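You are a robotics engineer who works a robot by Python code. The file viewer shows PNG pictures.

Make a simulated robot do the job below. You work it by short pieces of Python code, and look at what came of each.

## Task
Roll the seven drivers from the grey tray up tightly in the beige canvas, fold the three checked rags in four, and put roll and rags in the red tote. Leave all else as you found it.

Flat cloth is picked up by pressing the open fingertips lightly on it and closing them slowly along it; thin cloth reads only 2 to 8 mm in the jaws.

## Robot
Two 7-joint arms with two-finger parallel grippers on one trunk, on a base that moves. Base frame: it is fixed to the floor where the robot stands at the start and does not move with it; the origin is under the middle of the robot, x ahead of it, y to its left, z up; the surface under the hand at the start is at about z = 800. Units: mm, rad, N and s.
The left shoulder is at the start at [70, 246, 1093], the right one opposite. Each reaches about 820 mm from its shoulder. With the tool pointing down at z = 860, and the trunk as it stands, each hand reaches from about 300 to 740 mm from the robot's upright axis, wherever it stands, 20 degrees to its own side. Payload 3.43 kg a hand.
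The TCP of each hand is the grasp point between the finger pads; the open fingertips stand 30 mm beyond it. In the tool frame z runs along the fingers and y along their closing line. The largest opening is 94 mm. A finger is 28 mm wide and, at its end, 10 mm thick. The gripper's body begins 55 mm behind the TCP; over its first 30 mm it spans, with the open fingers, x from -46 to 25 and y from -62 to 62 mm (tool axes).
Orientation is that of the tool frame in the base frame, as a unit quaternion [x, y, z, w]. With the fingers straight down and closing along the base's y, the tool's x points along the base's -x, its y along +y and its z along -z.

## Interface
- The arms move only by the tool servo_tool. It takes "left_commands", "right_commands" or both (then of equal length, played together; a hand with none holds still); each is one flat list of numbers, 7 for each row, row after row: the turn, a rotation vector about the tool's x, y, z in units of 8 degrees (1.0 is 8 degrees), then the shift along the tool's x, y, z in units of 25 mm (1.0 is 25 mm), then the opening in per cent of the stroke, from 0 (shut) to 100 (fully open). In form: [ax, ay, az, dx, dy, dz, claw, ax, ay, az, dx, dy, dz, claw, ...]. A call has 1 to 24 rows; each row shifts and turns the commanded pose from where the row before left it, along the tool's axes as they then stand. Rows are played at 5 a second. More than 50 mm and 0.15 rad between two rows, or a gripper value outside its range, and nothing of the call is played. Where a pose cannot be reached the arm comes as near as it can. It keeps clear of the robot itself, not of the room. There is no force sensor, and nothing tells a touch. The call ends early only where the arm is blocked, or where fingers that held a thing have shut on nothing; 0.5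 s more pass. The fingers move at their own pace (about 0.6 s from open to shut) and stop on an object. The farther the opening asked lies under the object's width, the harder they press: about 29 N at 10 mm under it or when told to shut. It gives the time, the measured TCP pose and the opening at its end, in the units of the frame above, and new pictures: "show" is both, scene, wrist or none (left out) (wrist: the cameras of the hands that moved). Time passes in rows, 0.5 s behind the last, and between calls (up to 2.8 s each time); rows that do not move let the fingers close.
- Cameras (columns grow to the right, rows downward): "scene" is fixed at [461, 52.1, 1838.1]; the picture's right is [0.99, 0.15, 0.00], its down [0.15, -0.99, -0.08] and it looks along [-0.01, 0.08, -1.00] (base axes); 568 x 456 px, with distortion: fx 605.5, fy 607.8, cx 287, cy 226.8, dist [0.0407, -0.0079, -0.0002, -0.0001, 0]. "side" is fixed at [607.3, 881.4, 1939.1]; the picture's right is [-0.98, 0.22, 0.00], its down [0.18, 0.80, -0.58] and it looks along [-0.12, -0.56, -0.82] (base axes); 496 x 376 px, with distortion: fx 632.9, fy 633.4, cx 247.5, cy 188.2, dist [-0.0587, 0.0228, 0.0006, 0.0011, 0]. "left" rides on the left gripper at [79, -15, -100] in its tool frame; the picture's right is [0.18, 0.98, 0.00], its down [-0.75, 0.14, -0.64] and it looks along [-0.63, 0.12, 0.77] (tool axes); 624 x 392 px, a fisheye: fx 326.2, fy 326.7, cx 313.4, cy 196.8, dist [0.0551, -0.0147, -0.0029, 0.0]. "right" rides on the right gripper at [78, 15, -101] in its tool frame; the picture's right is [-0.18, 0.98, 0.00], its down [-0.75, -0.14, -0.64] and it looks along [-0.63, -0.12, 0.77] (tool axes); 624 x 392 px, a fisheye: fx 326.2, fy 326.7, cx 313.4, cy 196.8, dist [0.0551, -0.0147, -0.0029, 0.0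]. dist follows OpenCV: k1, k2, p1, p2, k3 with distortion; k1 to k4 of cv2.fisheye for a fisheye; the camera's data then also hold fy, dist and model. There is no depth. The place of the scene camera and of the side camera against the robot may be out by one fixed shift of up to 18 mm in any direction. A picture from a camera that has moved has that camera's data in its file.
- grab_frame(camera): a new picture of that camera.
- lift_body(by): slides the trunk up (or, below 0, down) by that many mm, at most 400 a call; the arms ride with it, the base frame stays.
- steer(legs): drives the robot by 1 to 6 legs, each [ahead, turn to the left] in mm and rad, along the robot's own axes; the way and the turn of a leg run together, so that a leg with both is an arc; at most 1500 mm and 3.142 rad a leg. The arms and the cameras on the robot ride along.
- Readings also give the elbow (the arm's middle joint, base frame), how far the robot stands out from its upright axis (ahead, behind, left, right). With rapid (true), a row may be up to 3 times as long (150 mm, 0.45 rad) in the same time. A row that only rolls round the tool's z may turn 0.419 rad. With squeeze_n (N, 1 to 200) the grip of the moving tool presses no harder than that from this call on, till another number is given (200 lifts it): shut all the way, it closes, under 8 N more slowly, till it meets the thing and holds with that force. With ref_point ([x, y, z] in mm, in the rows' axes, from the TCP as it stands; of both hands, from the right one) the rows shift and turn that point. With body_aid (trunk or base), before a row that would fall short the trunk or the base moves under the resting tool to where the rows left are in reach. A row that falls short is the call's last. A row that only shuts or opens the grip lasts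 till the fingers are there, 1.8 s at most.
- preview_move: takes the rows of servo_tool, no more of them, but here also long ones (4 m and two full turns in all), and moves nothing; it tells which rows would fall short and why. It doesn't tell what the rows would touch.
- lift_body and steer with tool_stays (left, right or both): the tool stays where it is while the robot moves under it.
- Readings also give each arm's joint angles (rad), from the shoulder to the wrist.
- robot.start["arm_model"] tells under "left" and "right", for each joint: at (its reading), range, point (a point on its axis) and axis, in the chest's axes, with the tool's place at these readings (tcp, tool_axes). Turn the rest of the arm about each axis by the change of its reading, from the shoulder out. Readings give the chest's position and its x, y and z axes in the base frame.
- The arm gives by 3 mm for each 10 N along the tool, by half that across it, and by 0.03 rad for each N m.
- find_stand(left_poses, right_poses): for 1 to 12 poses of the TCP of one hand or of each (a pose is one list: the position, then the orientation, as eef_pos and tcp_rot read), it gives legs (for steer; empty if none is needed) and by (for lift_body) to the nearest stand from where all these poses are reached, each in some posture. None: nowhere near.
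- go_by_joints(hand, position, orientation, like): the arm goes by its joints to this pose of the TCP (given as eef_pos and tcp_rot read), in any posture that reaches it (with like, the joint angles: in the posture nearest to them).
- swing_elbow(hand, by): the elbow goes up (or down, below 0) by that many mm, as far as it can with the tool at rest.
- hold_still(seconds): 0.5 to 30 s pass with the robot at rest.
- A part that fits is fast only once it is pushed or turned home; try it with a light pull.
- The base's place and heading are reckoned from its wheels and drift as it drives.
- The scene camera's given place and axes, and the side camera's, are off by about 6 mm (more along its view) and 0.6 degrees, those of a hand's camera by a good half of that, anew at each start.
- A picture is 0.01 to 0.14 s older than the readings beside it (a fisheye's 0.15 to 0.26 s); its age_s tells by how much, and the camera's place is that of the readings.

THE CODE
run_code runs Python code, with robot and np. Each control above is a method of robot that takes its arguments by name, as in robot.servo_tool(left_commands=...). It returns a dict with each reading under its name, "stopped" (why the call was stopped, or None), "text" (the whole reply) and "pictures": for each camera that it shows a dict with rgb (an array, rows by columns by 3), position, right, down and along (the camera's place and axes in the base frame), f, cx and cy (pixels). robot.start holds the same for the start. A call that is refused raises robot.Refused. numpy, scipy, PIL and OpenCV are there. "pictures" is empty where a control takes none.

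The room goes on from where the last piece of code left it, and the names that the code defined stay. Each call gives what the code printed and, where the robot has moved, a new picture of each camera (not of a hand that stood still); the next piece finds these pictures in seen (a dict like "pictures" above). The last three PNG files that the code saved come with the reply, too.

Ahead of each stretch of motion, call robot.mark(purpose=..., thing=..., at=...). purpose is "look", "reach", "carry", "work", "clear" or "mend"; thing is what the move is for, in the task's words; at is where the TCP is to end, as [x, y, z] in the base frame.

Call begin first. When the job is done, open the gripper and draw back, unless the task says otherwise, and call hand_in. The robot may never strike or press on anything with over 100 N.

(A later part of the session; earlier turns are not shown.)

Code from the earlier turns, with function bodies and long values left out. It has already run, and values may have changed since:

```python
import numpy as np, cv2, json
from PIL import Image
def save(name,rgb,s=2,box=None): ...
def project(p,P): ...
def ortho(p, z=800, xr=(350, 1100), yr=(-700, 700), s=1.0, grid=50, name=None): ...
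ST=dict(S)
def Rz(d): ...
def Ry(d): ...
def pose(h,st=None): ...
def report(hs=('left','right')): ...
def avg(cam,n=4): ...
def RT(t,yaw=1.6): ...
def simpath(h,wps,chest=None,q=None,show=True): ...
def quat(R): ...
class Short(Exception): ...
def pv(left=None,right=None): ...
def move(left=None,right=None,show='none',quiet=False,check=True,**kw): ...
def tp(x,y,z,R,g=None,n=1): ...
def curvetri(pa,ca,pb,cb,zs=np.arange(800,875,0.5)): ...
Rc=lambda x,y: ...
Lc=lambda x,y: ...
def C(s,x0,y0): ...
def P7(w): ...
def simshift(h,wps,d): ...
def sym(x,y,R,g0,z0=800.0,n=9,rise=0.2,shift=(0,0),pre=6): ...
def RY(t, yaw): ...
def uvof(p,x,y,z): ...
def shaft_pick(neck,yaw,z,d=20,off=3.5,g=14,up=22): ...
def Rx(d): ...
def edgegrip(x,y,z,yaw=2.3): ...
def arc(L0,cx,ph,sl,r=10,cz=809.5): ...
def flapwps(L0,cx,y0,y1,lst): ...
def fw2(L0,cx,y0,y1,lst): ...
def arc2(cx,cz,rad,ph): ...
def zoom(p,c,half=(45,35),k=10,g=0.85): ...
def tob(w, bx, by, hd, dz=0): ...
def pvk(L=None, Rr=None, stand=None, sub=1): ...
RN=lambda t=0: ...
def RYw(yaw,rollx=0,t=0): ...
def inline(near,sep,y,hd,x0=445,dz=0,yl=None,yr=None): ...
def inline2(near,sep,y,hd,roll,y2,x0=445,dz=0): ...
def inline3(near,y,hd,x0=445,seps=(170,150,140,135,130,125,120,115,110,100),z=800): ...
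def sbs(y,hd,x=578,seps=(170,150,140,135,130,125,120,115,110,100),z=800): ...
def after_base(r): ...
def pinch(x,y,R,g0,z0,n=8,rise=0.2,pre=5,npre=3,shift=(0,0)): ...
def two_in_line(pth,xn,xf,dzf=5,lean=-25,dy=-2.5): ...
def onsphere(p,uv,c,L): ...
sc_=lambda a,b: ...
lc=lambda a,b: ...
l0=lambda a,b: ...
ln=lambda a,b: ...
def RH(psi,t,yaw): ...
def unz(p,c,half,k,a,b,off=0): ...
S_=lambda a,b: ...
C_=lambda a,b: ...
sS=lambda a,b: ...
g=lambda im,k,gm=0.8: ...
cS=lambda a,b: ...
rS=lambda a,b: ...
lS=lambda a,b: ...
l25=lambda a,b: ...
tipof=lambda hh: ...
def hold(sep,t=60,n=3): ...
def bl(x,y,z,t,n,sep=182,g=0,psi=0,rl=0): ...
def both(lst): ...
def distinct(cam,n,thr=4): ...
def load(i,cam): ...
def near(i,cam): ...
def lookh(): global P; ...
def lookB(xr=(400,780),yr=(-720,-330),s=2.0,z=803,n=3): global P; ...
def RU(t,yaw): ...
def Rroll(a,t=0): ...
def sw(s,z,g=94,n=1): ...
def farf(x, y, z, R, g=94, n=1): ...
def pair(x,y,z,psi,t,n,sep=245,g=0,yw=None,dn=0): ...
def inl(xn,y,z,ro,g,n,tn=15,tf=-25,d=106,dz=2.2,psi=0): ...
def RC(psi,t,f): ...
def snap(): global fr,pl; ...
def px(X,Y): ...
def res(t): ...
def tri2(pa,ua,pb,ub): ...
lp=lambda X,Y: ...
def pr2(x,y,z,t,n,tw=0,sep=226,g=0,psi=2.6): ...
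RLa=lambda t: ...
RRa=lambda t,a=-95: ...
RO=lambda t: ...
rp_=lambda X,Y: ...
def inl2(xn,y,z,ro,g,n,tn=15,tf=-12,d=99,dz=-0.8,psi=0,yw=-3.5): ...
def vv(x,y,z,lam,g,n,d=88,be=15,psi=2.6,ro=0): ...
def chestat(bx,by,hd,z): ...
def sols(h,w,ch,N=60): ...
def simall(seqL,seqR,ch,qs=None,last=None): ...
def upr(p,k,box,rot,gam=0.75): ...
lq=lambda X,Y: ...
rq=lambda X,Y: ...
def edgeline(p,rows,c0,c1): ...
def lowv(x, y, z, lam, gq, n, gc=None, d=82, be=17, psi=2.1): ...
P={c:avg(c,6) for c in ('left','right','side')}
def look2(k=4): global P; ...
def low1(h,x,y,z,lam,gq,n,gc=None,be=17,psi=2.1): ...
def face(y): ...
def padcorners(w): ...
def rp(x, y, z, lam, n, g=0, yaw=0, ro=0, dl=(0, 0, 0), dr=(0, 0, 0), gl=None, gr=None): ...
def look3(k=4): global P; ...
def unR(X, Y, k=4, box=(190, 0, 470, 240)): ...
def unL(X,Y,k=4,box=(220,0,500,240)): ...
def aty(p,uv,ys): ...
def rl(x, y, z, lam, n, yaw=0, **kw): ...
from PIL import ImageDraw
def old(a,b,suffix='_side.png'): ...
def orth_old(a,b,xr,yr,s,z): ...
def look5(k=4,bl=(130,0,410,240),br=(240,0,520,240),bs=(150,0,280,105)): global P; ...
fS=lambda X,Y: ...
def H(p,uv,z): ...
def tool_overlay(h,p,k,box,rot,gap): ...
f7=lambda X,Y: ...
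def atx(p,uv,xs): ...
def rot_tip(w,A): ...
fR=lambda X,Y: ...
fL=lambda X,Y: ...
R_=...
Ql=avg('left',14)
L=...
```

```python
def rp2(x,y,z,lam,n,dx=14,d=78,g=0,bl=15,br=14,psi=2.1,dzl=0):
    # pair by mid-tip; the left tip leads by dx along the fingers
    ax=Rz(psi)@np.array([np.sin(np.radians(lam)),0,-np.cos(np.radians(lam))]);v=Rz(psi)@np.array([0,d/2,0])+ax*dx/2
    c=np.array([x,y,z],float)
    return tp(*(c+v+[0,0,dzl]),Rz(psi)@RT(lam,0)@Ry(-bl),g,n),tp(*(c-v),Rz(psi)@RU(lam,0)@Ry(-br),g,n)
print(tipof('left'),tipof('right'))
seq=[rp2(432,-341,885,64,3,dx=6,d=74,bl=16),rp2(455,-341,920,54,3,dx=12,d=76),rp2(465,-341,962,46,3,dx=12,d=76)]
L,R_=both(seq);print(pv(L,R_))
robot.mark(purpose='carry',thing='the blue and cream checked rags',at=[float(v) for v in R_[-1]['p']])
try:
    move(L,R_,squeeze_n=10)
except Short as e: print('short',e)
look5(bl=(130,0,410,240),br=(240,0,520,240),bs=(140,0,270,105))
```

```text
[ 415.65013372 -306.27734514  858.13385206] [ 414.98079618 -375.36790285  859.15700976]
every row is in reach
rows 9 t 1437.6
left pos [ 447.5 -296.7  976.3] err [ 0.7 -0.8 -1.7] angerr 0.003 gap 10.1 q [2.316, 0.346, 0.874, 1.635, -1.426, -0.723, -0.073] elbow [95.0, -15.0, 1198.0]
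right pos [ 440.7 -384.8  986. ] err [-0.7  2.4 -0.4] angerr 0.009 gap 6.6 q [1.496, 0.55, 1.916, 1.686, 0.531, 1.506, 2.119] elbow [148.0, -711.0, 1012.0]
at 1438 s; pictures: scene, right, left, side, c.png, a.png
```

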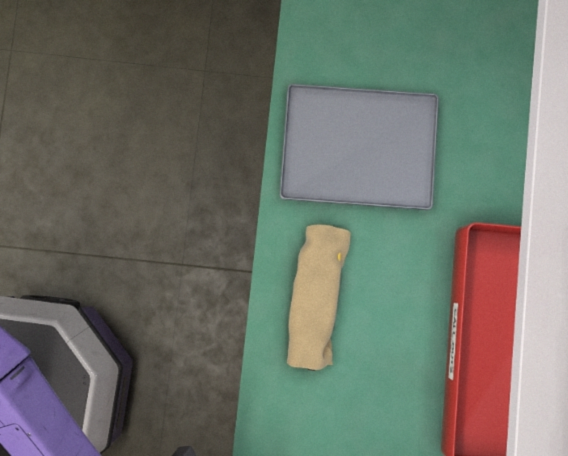

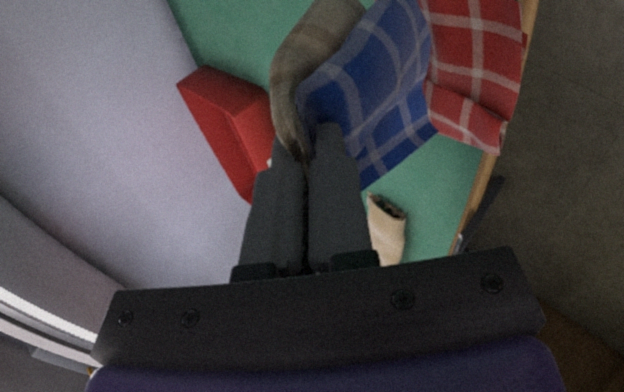

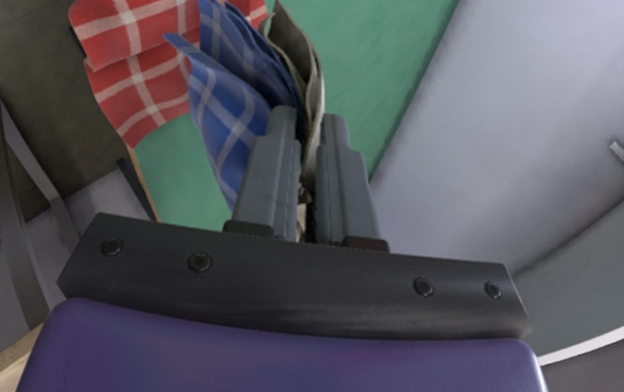

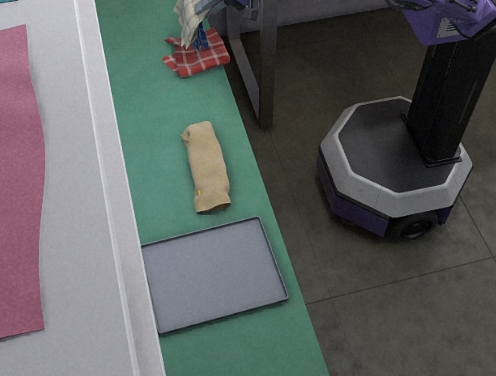

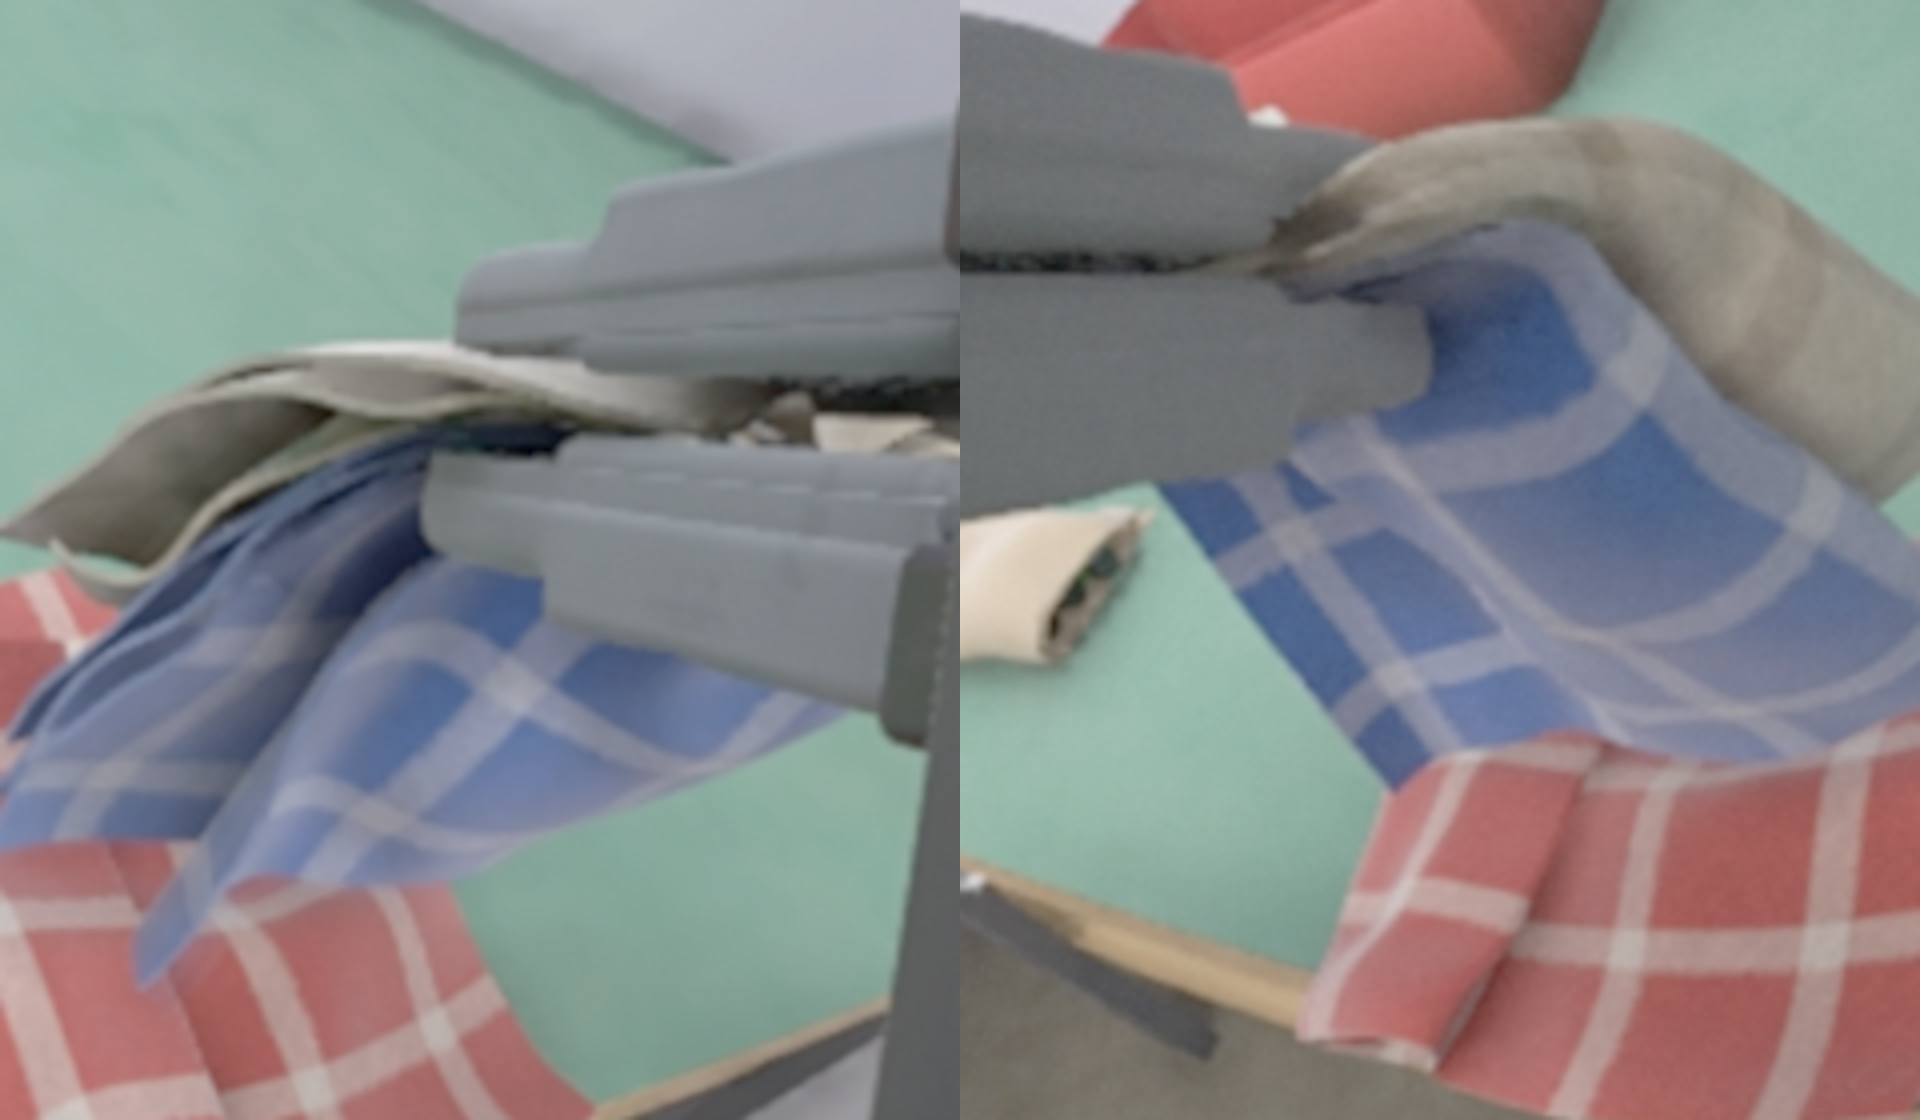

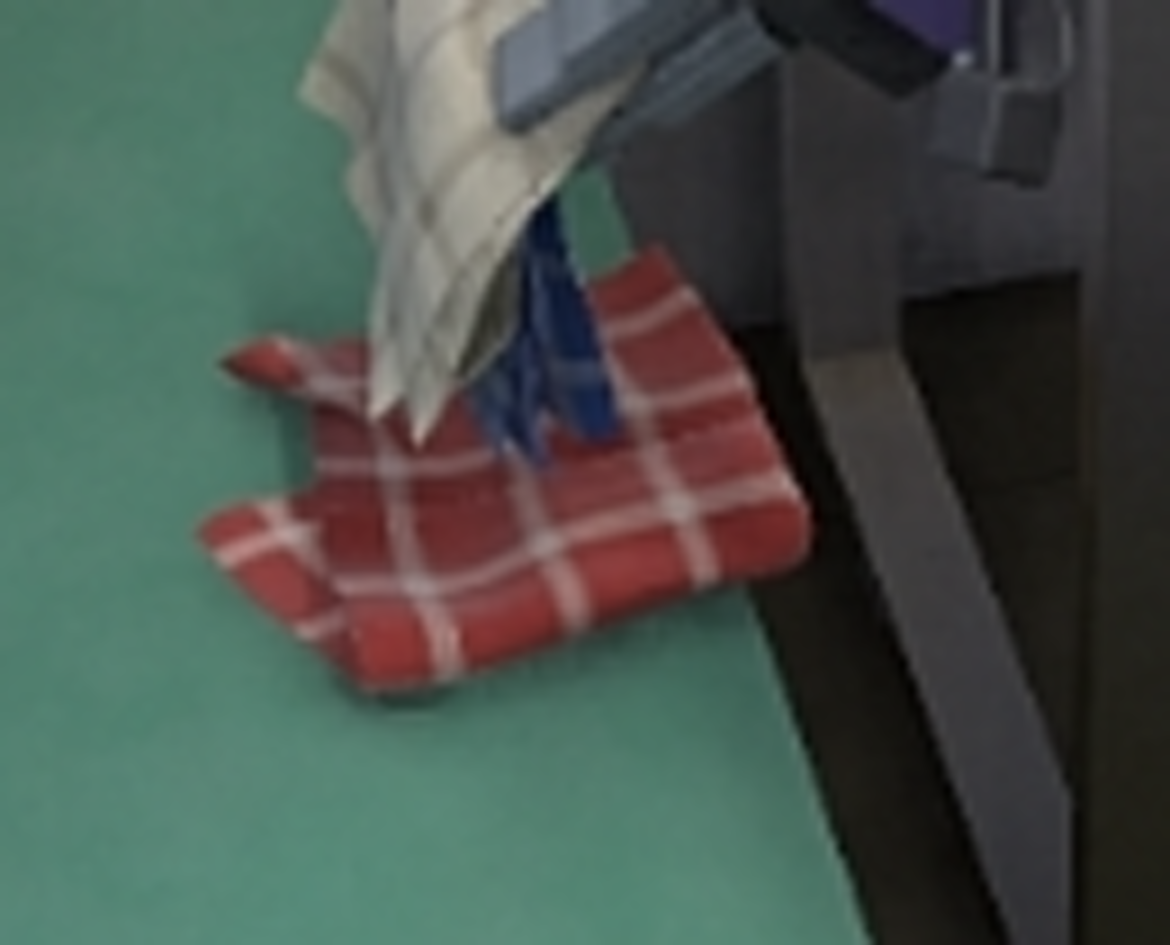

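```python
fR=lambda X,Y:(240+Y/4-0.5,240-(X-960)/4-0.5)
fL=lambda X,Y:(410-Y/4-0.5,X/4-0.5)
fS=lambda X,Y:(140+X/9-0.5,Y/9-0.5)
print(tipof('left'),tipof('right'))
print('bottom',tri2(P['right'],fR(1395,792),P['left'],fL(148,988)),tri2(P['side'],fS(610,440),P['left'],fL(148,988)))
print('second',tri2(P['side'],fS(540,470),P['left'],fL(-5,850)),'third',tri2(P['side'],fS(505,460),P['left'],fL(10,745)))
print('cream',tri2(P['side'],fS(420,448),P['left'],fL(0,535)),tri2(P['side'],fS(378,420),P['left'],fL(52,540)))
save('b.png',g(P['left']['rgb'],1,0.7),6,(130,0,350,200))
save('c.png',g(P['right']['rgb'],1,0.7),6,(260,0,540,200))
```

```text
[ 468.5814313  -303.77001708  956.16078172] [ 461.44370943 -376.90837663  965.81533256]
bottom (array([ 451.2, -299.2,  845.3]), np.float64(3.1)) (array([ 446.7, -294.8,  852.9]), np.float64(0.3))
second (array([ 467.5, -274.3,  861.8]), np.float64(5.9)) third (array([ 478.2, -274.8,  869.2]), np.float64(1.6))
cream (array([ 502.1, -270.3,  884.1]), np.float64(1.5)) (array([ 510. , -284.5,  879.4]), np.float64(5.0))
at 1438 s; pictures: b.png, c.png
```

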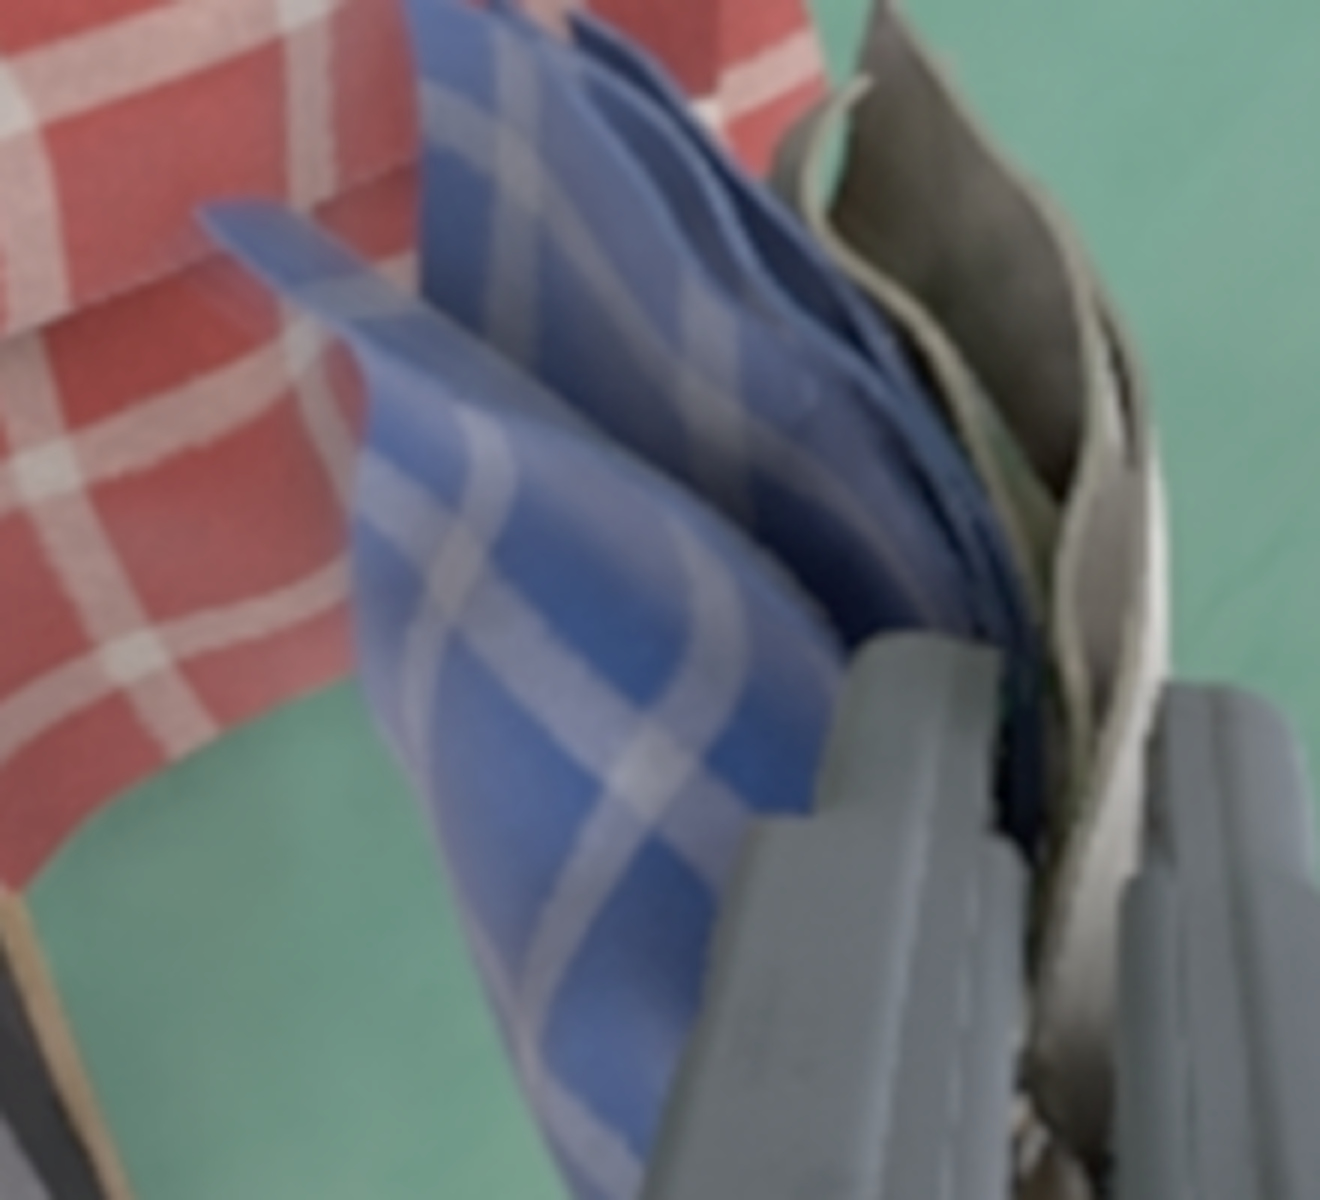

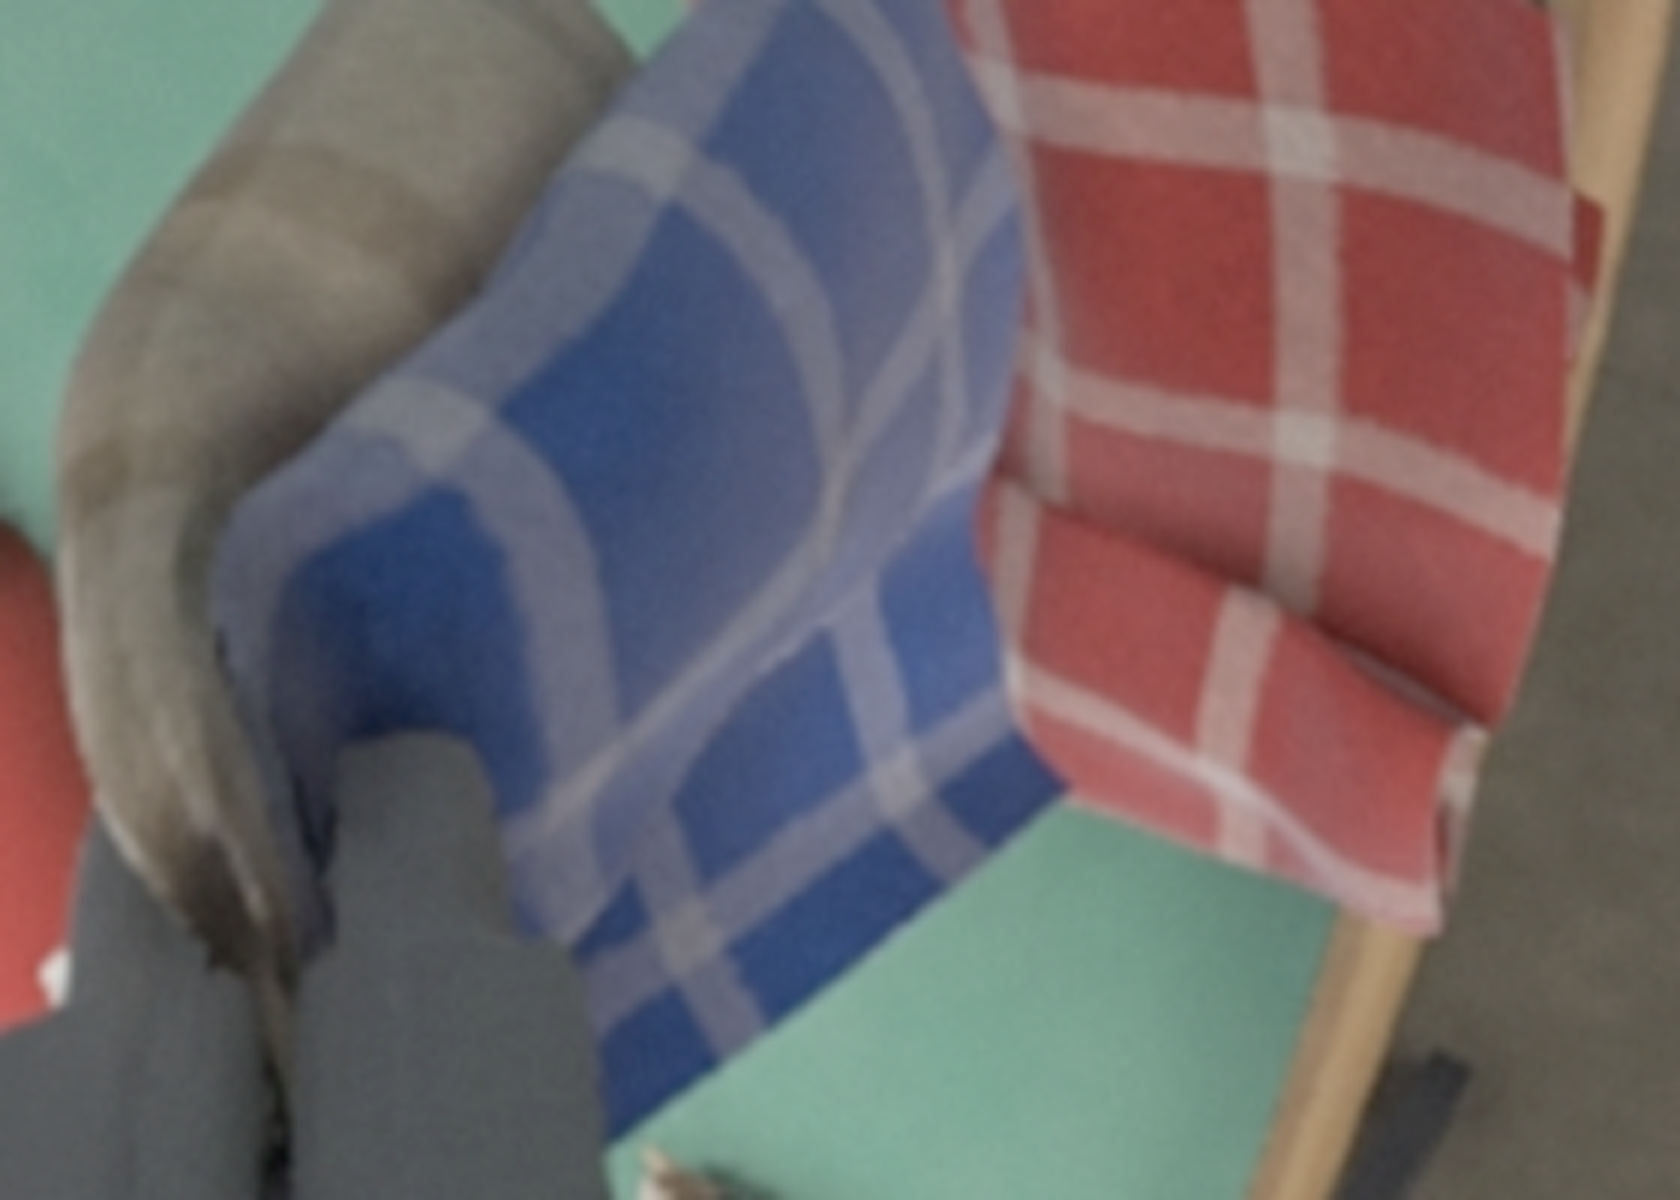

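```python
from scipy.optimize import fsolve
def legs_end(p,legs):
    x,y,h=p
    for s,t in legs:
        if abs(t)<1e-6: x+=s*np.cos(h);y+=s*np.sin(h)
        else: x+=s/t*(np.sin(h+t)-np.sin(h));y+=s/t*(-np.cos(h+t)+np.cos(h));h+=t
    return np.array([x,y,h])
p0=np.array(ST['robot x, y, heading'],float);print(p0)
tgt=np.array([110,-25,0.0])
sol=fsolve(lambda v:(legs_end(p0,[[70,v[0]],[v[1],0],[150,v[2]]])-tgt)*[1,1,100],[1.0,250,-1.0]);print(sol)
LEGS=[[70,float(sol[0])],[float(sol[1]),0],[150,float(sol[2])]]
car=[rp2(430,-338,990,47,2,dx=12,d=76),rp2(400,-335,1012,48,3,dx=12,d=76)]
L,R_=both(car);print(pv(L,R_))
qs={h:simpath(h,s) for h,s in (('left',L),('right',R_))}
def t2(x,y,z,lam,n,g=0,**k): return rp2(x,y,z,lam,n,dx=12,d=76,g=g,psi=2.7,**k)
seq=[t2(702,-25,1012,48,1),t2(800,-65,1012,50,1),t2(890,-85,1000,50,1),t2(905,-88,930,48,1),t2(875,-88,895,44,1),t2(850,-88,868,38,1),t2(832,-88,848,34,1)]
L2,R2=both(seq)
simall(L2,R2,chestat(110,-25,0,1021),qs);
```

```text
[-1.922e+02 -3.426e+02  1.400e-02]
[  1.03832362 243.72521993  -1.05232362]
every row is in reach
left [ 412. -293. 1006.] err 0.0 0.000 [ 2.44  0.4   0.88  1.78 -1.42 -0.77 -0.  ] elbow [  68.    0. 1219.] wrist [ 276. -249. 1131.]
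left [ 381. -290. 1027.] err 0.0 0.000 [ 2.54  0.45  0.89  1.89 -1.4  -0.81  0.05] elbow [  45.   12. 1233.] wrist [ 243. -246. 1150.]
right [ 406. -384. 1014.] err 0.0 0.000 [1.55 0.59 1.93 1.81 0.53 1.6  2.16] elbow [ 142. -723. 1026.] wrist [ 273. -435. 1140.]
right [ 376. -381. 1035.] err 0.0 0.000 [1.6  0.62 1.94 1.9  0.52 1.67 2.19] elbow [ 139. -729. 1039.] wrist [ 240. -432. 1159.]
l 0 0.00 [2.54, 0.44, 0.88, 1.88, -1.4, -0.82, 0.08] [350.0, 323.0, 1235.0] [544.0, 63.0, 1150.0]
l 0 0.00 [2.3, 0.22, 0.94, 1.42, -1.33, -0.79, -0.14] [408.0, 261.0, 1199.0] [637.0, 22.0, 1145.0]
l 0 0.00 [1.99, -0.01, 1.07, 0.79, -1.16, -0.85, -0.54] [451.0, 193.0, 1125.0] [727.0, 2.0, 1133.0]
l 0 0.00 [1.84, -0.07, 1.05, 0.66, -1.18, -0.79, -0.6] [462.0, 176.0, 1083.0] [747.0, -0.0, 1068.0]
l 0 0.00 [1.89, 0.01, 0.99, 0.88, -1.22, -0.76, -0.45] [461.0, 198.0, 1096.0] [727.0, 0.0, 1044.0]
l 0 0.00 [1.88, 0.04, 1.0, 0.96, -1.16, -0.81, -0.43] [462.0, 208.0, 1095.0] [718.0, 1.0, 1031.0]
l 0 0.00 [1.88, 0.06, 1.0, 1.01, -1.13, -0.84, -0.41] [463.0, 214.0, 1093.0] [712.0, 1.0, 1019.0]
r 0 0.00 [1.59, 0.62, 1.95, 1.89, 0.54, 1.65, 2.16] [433.0, -416.0, 1036.0] [543.0, -124.0, 1159.0]
r 0 0.00 [1.54, 0.57, 1.98, 1.56, 0.62, 1.44, 1.96] [440.0, -404.0, 1025.0] [636.0, -164.0, 1153.0]
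r 0 0.00 [1.55, 0.38, 2.01, 1.09, 0.72, 1.27, 1.73] [460.0, -354.0, 1027.0] [726.0, -184.0, 1141.0]
r 0 0.00 [1.45, 0.35, 2.01, 1.02, 0.73, 1.17, 1.73] [461.0, -346.0, 998.0] [746.0, -187.0, 1077.0]
r 0 0.00 [1.39, 0.43, 1.98, 1.17, 0.71, 1.22, 1.8] [453.0, -367.0, 983.0] [727.0, -186.0, 1053.0]
r 0 0.00 [1.37, 0.46, 1.96, 1.22, 0.74, 1.31, 1.8] [449.0, -375.0, 978.0] [719.0, -185.0, 1041.0]
r 0 0.00 [1.35, 0.48, 1.94, 1.26, 0.76, 1.36, 1.8] [447.0, -380.0, 974.0] [714.0, -185.0, 1030.0]
at 1438 s; pictures: scene, side
```

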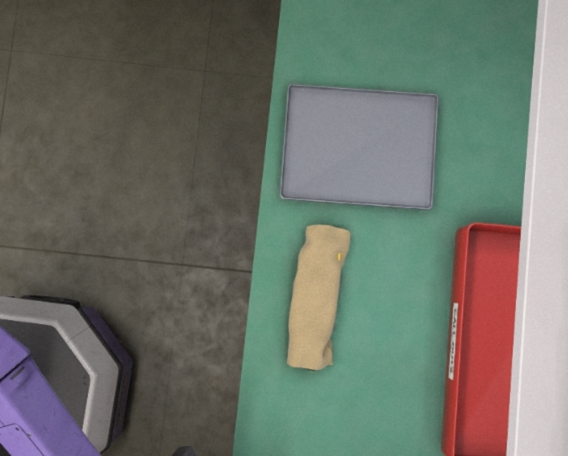

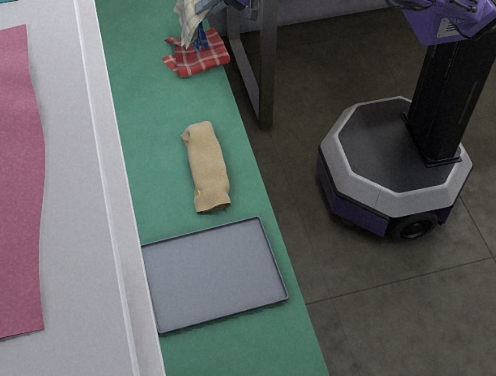

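```python
robot.mark(purpose='carry',thing='the blue and cream checked rags',at=[680,-25,1035])
move(L,R_,squeeze_n=10,quiet=True)
r=robot.steer(legs=LEGS);after_base(r);print(r['stopped'],ST['robot x, y, heading'],ST['chest position']);report()
print(tipof('left'),tipof('right'))
P={c:avg(c,6) for c in ('left','right','side','scene')}
Image.fromarray(np.vstack([g(P['left']['rgb'],1,0.7),g(P['right']['rgb'],1,0.7)])).resize((1248,1568),Image.BICUBIC).save('c.png')
```

```text
None [106.2, -18.3, 0.017] [109.1, -19.0, 1021.2]
left pos [ 679.6   34.7 1026.2] err [0. 0. 0.] angerr 0.000 gap 9.8 q [2.539, 0.443, 0.88, 1.885, -1.401, -0.801, 0.049] elbow [342.0, 335.0, 1234.0]
right pos [ 673.   -54.3 1034.5] err [0. 0. 0.] angerr 0.000 gap 6.4 q [1.6, 0.613, 1.934, 1.906, 0.525, 1.67, 2.194] elbow [438.0, -404.0, 1039.0]
[ 701.44559269   27.79768491 1006.83177534] [ 694.32063996  -46.26368445 1014.98467413]
at 1450 s; pictures: scene, right, left, side, c.png
```

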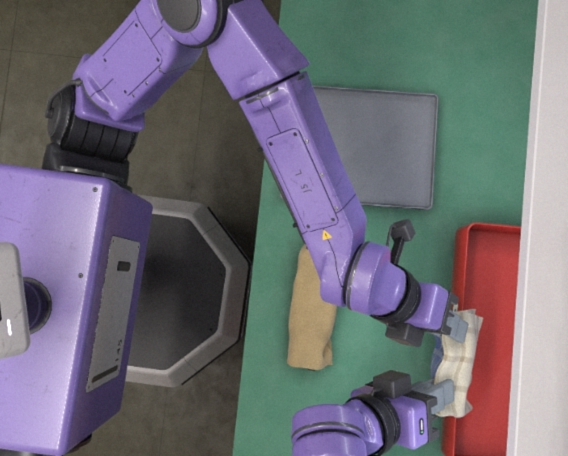

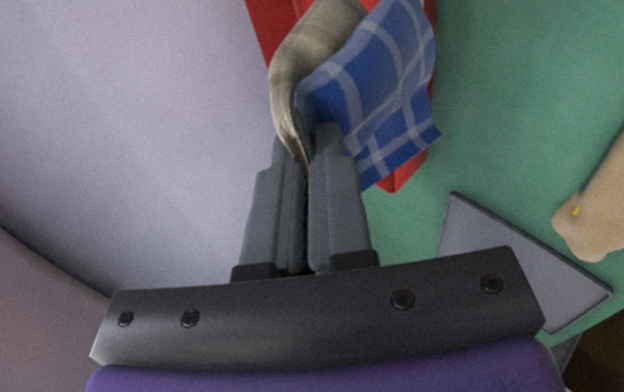

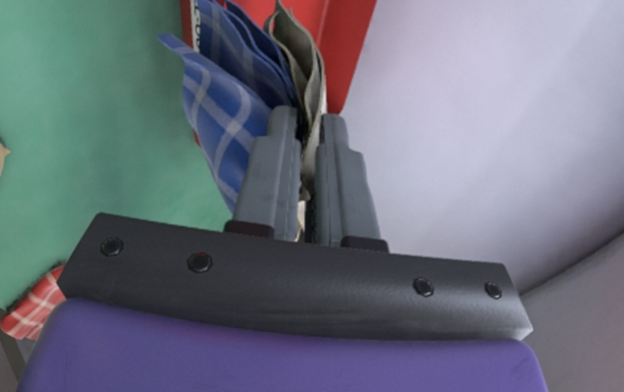

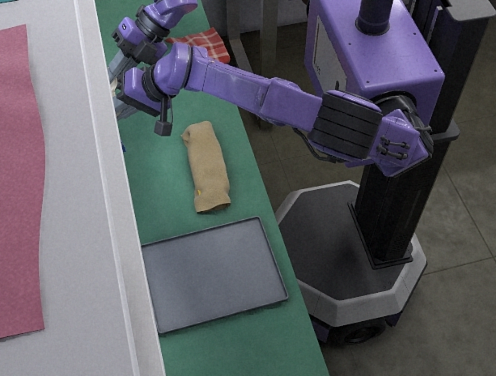

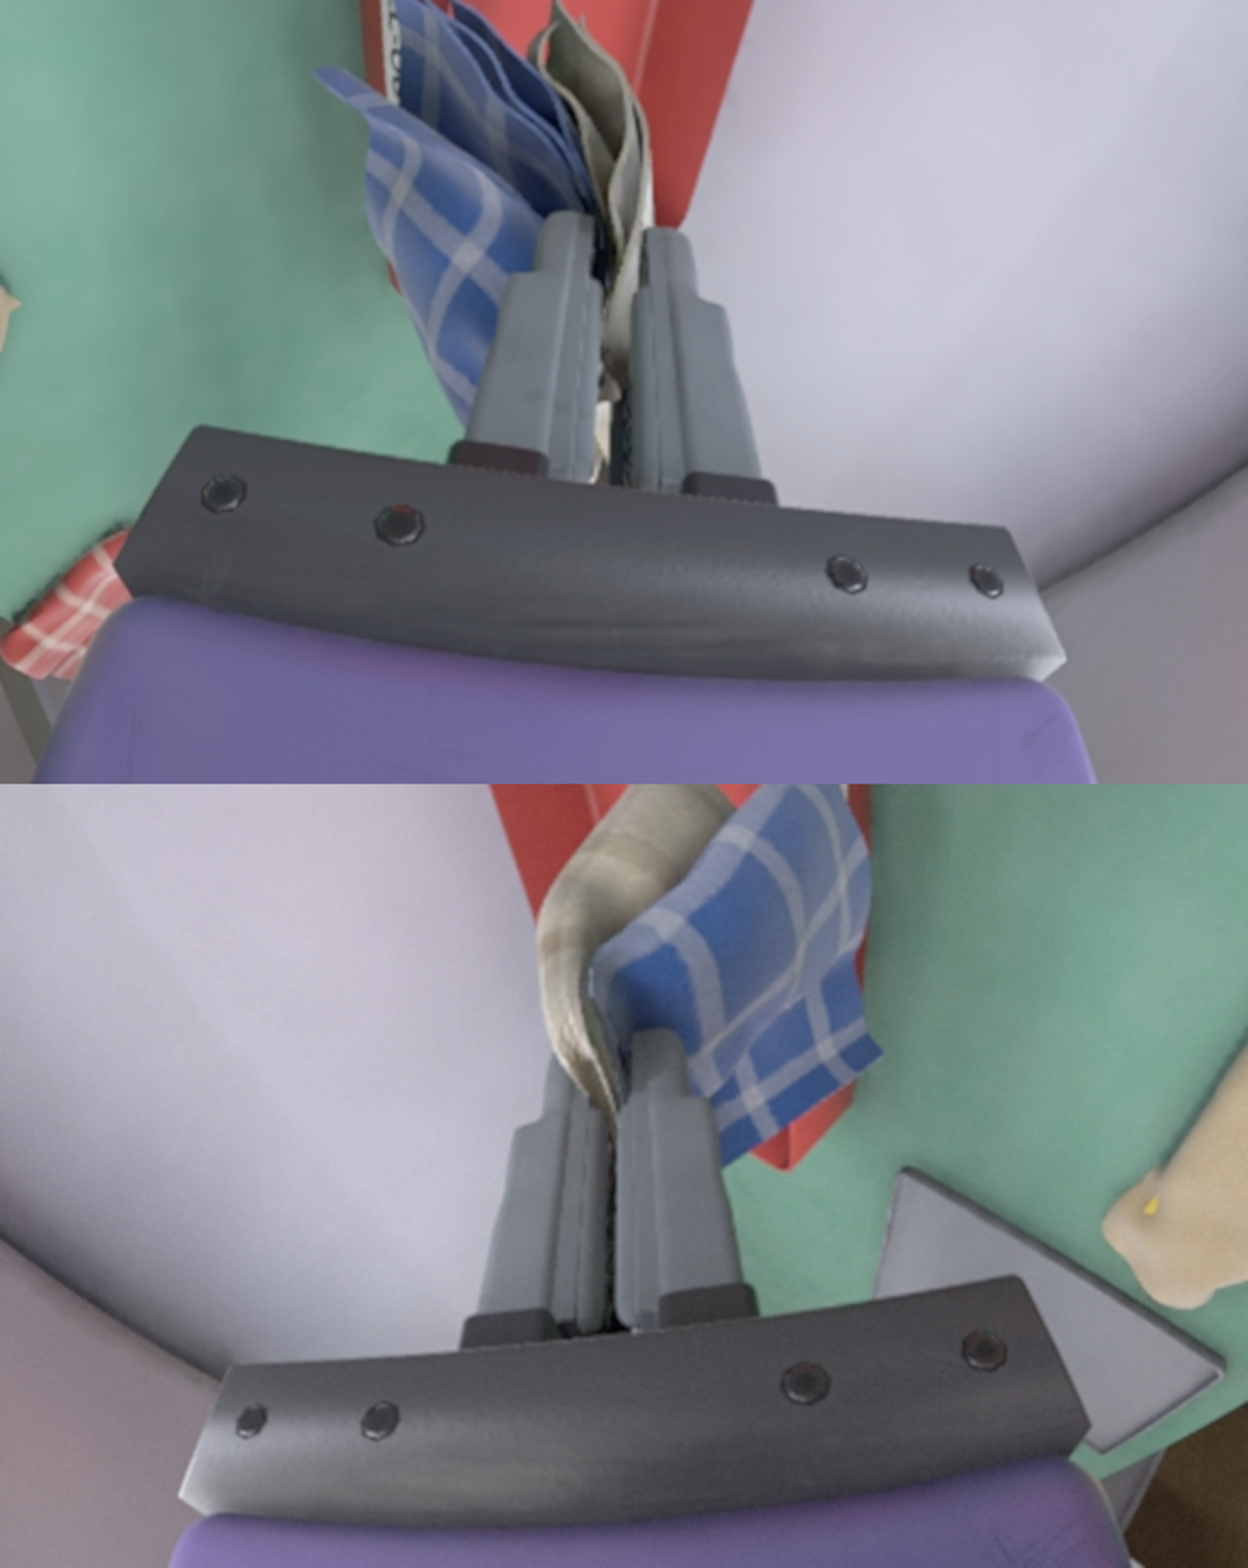

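```python
print('scene: tray far-right',H(P['scene'],(432,209),815),'near-right',H(P['scene'],(281,198),815),'far-left',H(P['scene'],(438,94),815))
print('right cam: tray',H(P['right'],(452,192),815),H(P['right'],(612,294),815),' tote corner bottom',H(P['right'],(394,192),800))
print('scene tote rim FL',H(P['scene'],(468,224),879),'FR?',H(P['scene'],(455,455),879),' bottom FL',H(P['scene'],(456,230),800))
I=Image.fromarray(P['scene']['rgb']).crop((370,200,540,456)).resize((850,1280),Image.BICUBIC);D=ImageDraw.Draw(I)
for h in ('left','right'):
    p,R=pose(h)
    c=np.sign(R[2,1]);gp=ST[h+'_finger_gap']
    for pt in [p+R@np.array([sx*14,c*(gp/2+10),30]) for sx in (-1,1)]+[p+R@np.array([79,0,-100])]:
        u,v=project(P['scene'],pt)[0];X,Y=(u+0.5-370)*5,(v+0.5-200)*5;D.ellipse([X-3,Y-3,X+3,Y+3],fill='yellow')
I.save('a.png')
Image.fromarray(np.hstack([ortho(P['scene'],815,(400,800),(50,420),2.0,grid=50),g(ortho(P['right'],815,(400,800),(50,420),2.0,grid=50),1,0.8)])).save('b.png')
```

```text
scene: tray far-right [686.0, 206.0, 815.0] near-right [431.0, 188.0, 815.0] far-left [672.0, 403.0, 815.0]
right cam: tray [686.0, 206.0, 815.0] [439.0, 191.0, 815.0]  tote corner bottom [790.0, 317.0, 800.0]
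scene tote rim FL [730.0, 181.0, 879.0] FR? [751.0, -171.0, 879.0]  bottom FL [734.0, 178.0, 800.0]
at 1450 s; pictures: a.png, b.png
```

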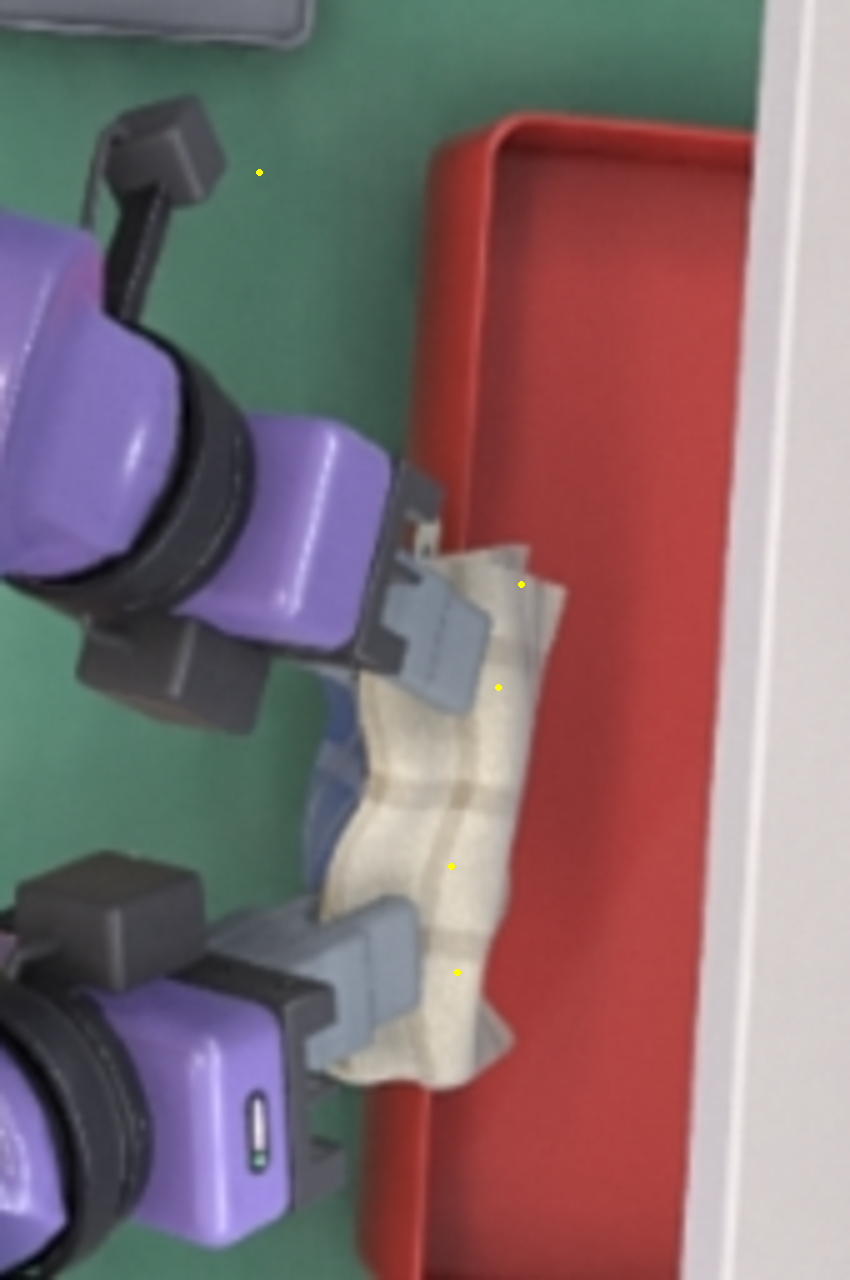

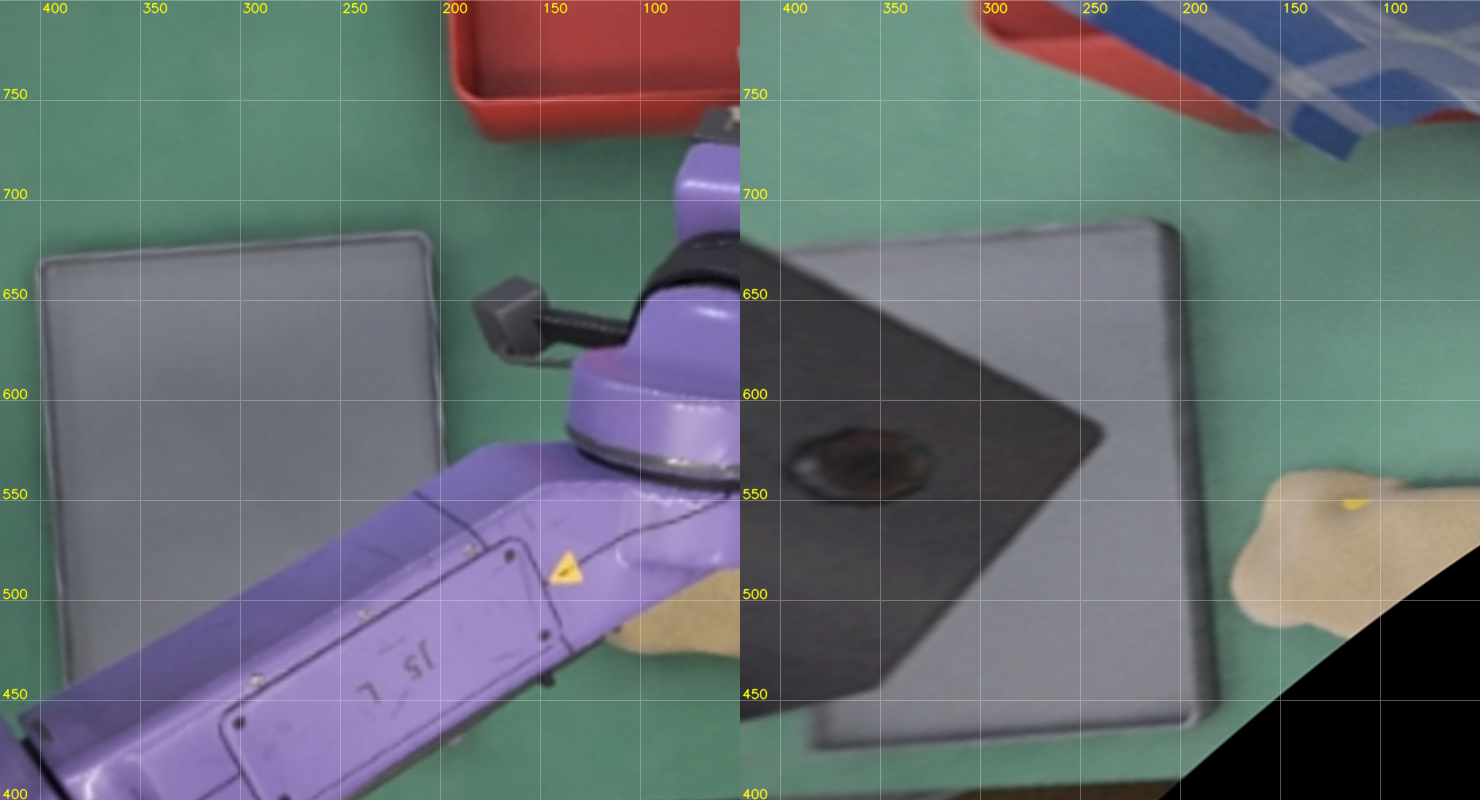

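```python
seq=[t2(790,-50,1016,50,4),t2(865,-72,1002,50,4)]
L,R_=both(seq);print(pv(L,R_))
robot.mark(purpose='carry',thing='the blue and cream checked rags',at=[840,-80,870])
try: move(L,R_,squeeze_n=10)
except Short as e: print('short',e)
P={c:avg(c,8) for c in ('left','right')}
Image.fromarray(np.vstack([g(P['left']['rgb'][:280],1,0.7),g(P['right']['rgb'][:280],1,0.7)])).resize((1560,1400),Image.BICUBIC).save('c.png')
Image.fromarray(np.hstack([g(ortho(P[c],879,(700,1000),(-230,230),2.0,grid=50),1,0.75) for c in ('left','right')])).save('b.png')
```

```text
every row is in reach
rows 8 t 1451.7
left pos [ 844.9  -27.5 1016.8] err [-0.4 -0.4  0. ] angerr 0.006 gap 9.8 q [2.075, 0.04, 1.007, 0.963, -1.173, -0.812, -0.443] elbow [437.0, 219.0, 1148.0]
right pos [ 840.2 -118.  1024.6] err [-0.1  0.5  0. ] angerr 0.004 gap 6.4 q [1.543, 0.473, 1.986, 1.257, 0.702, 1.312, 1.82] elbow [456.0, -367.0, 1026.0]
at 1453 s; pictures: scene, right, left, side, c.png, b.png
```

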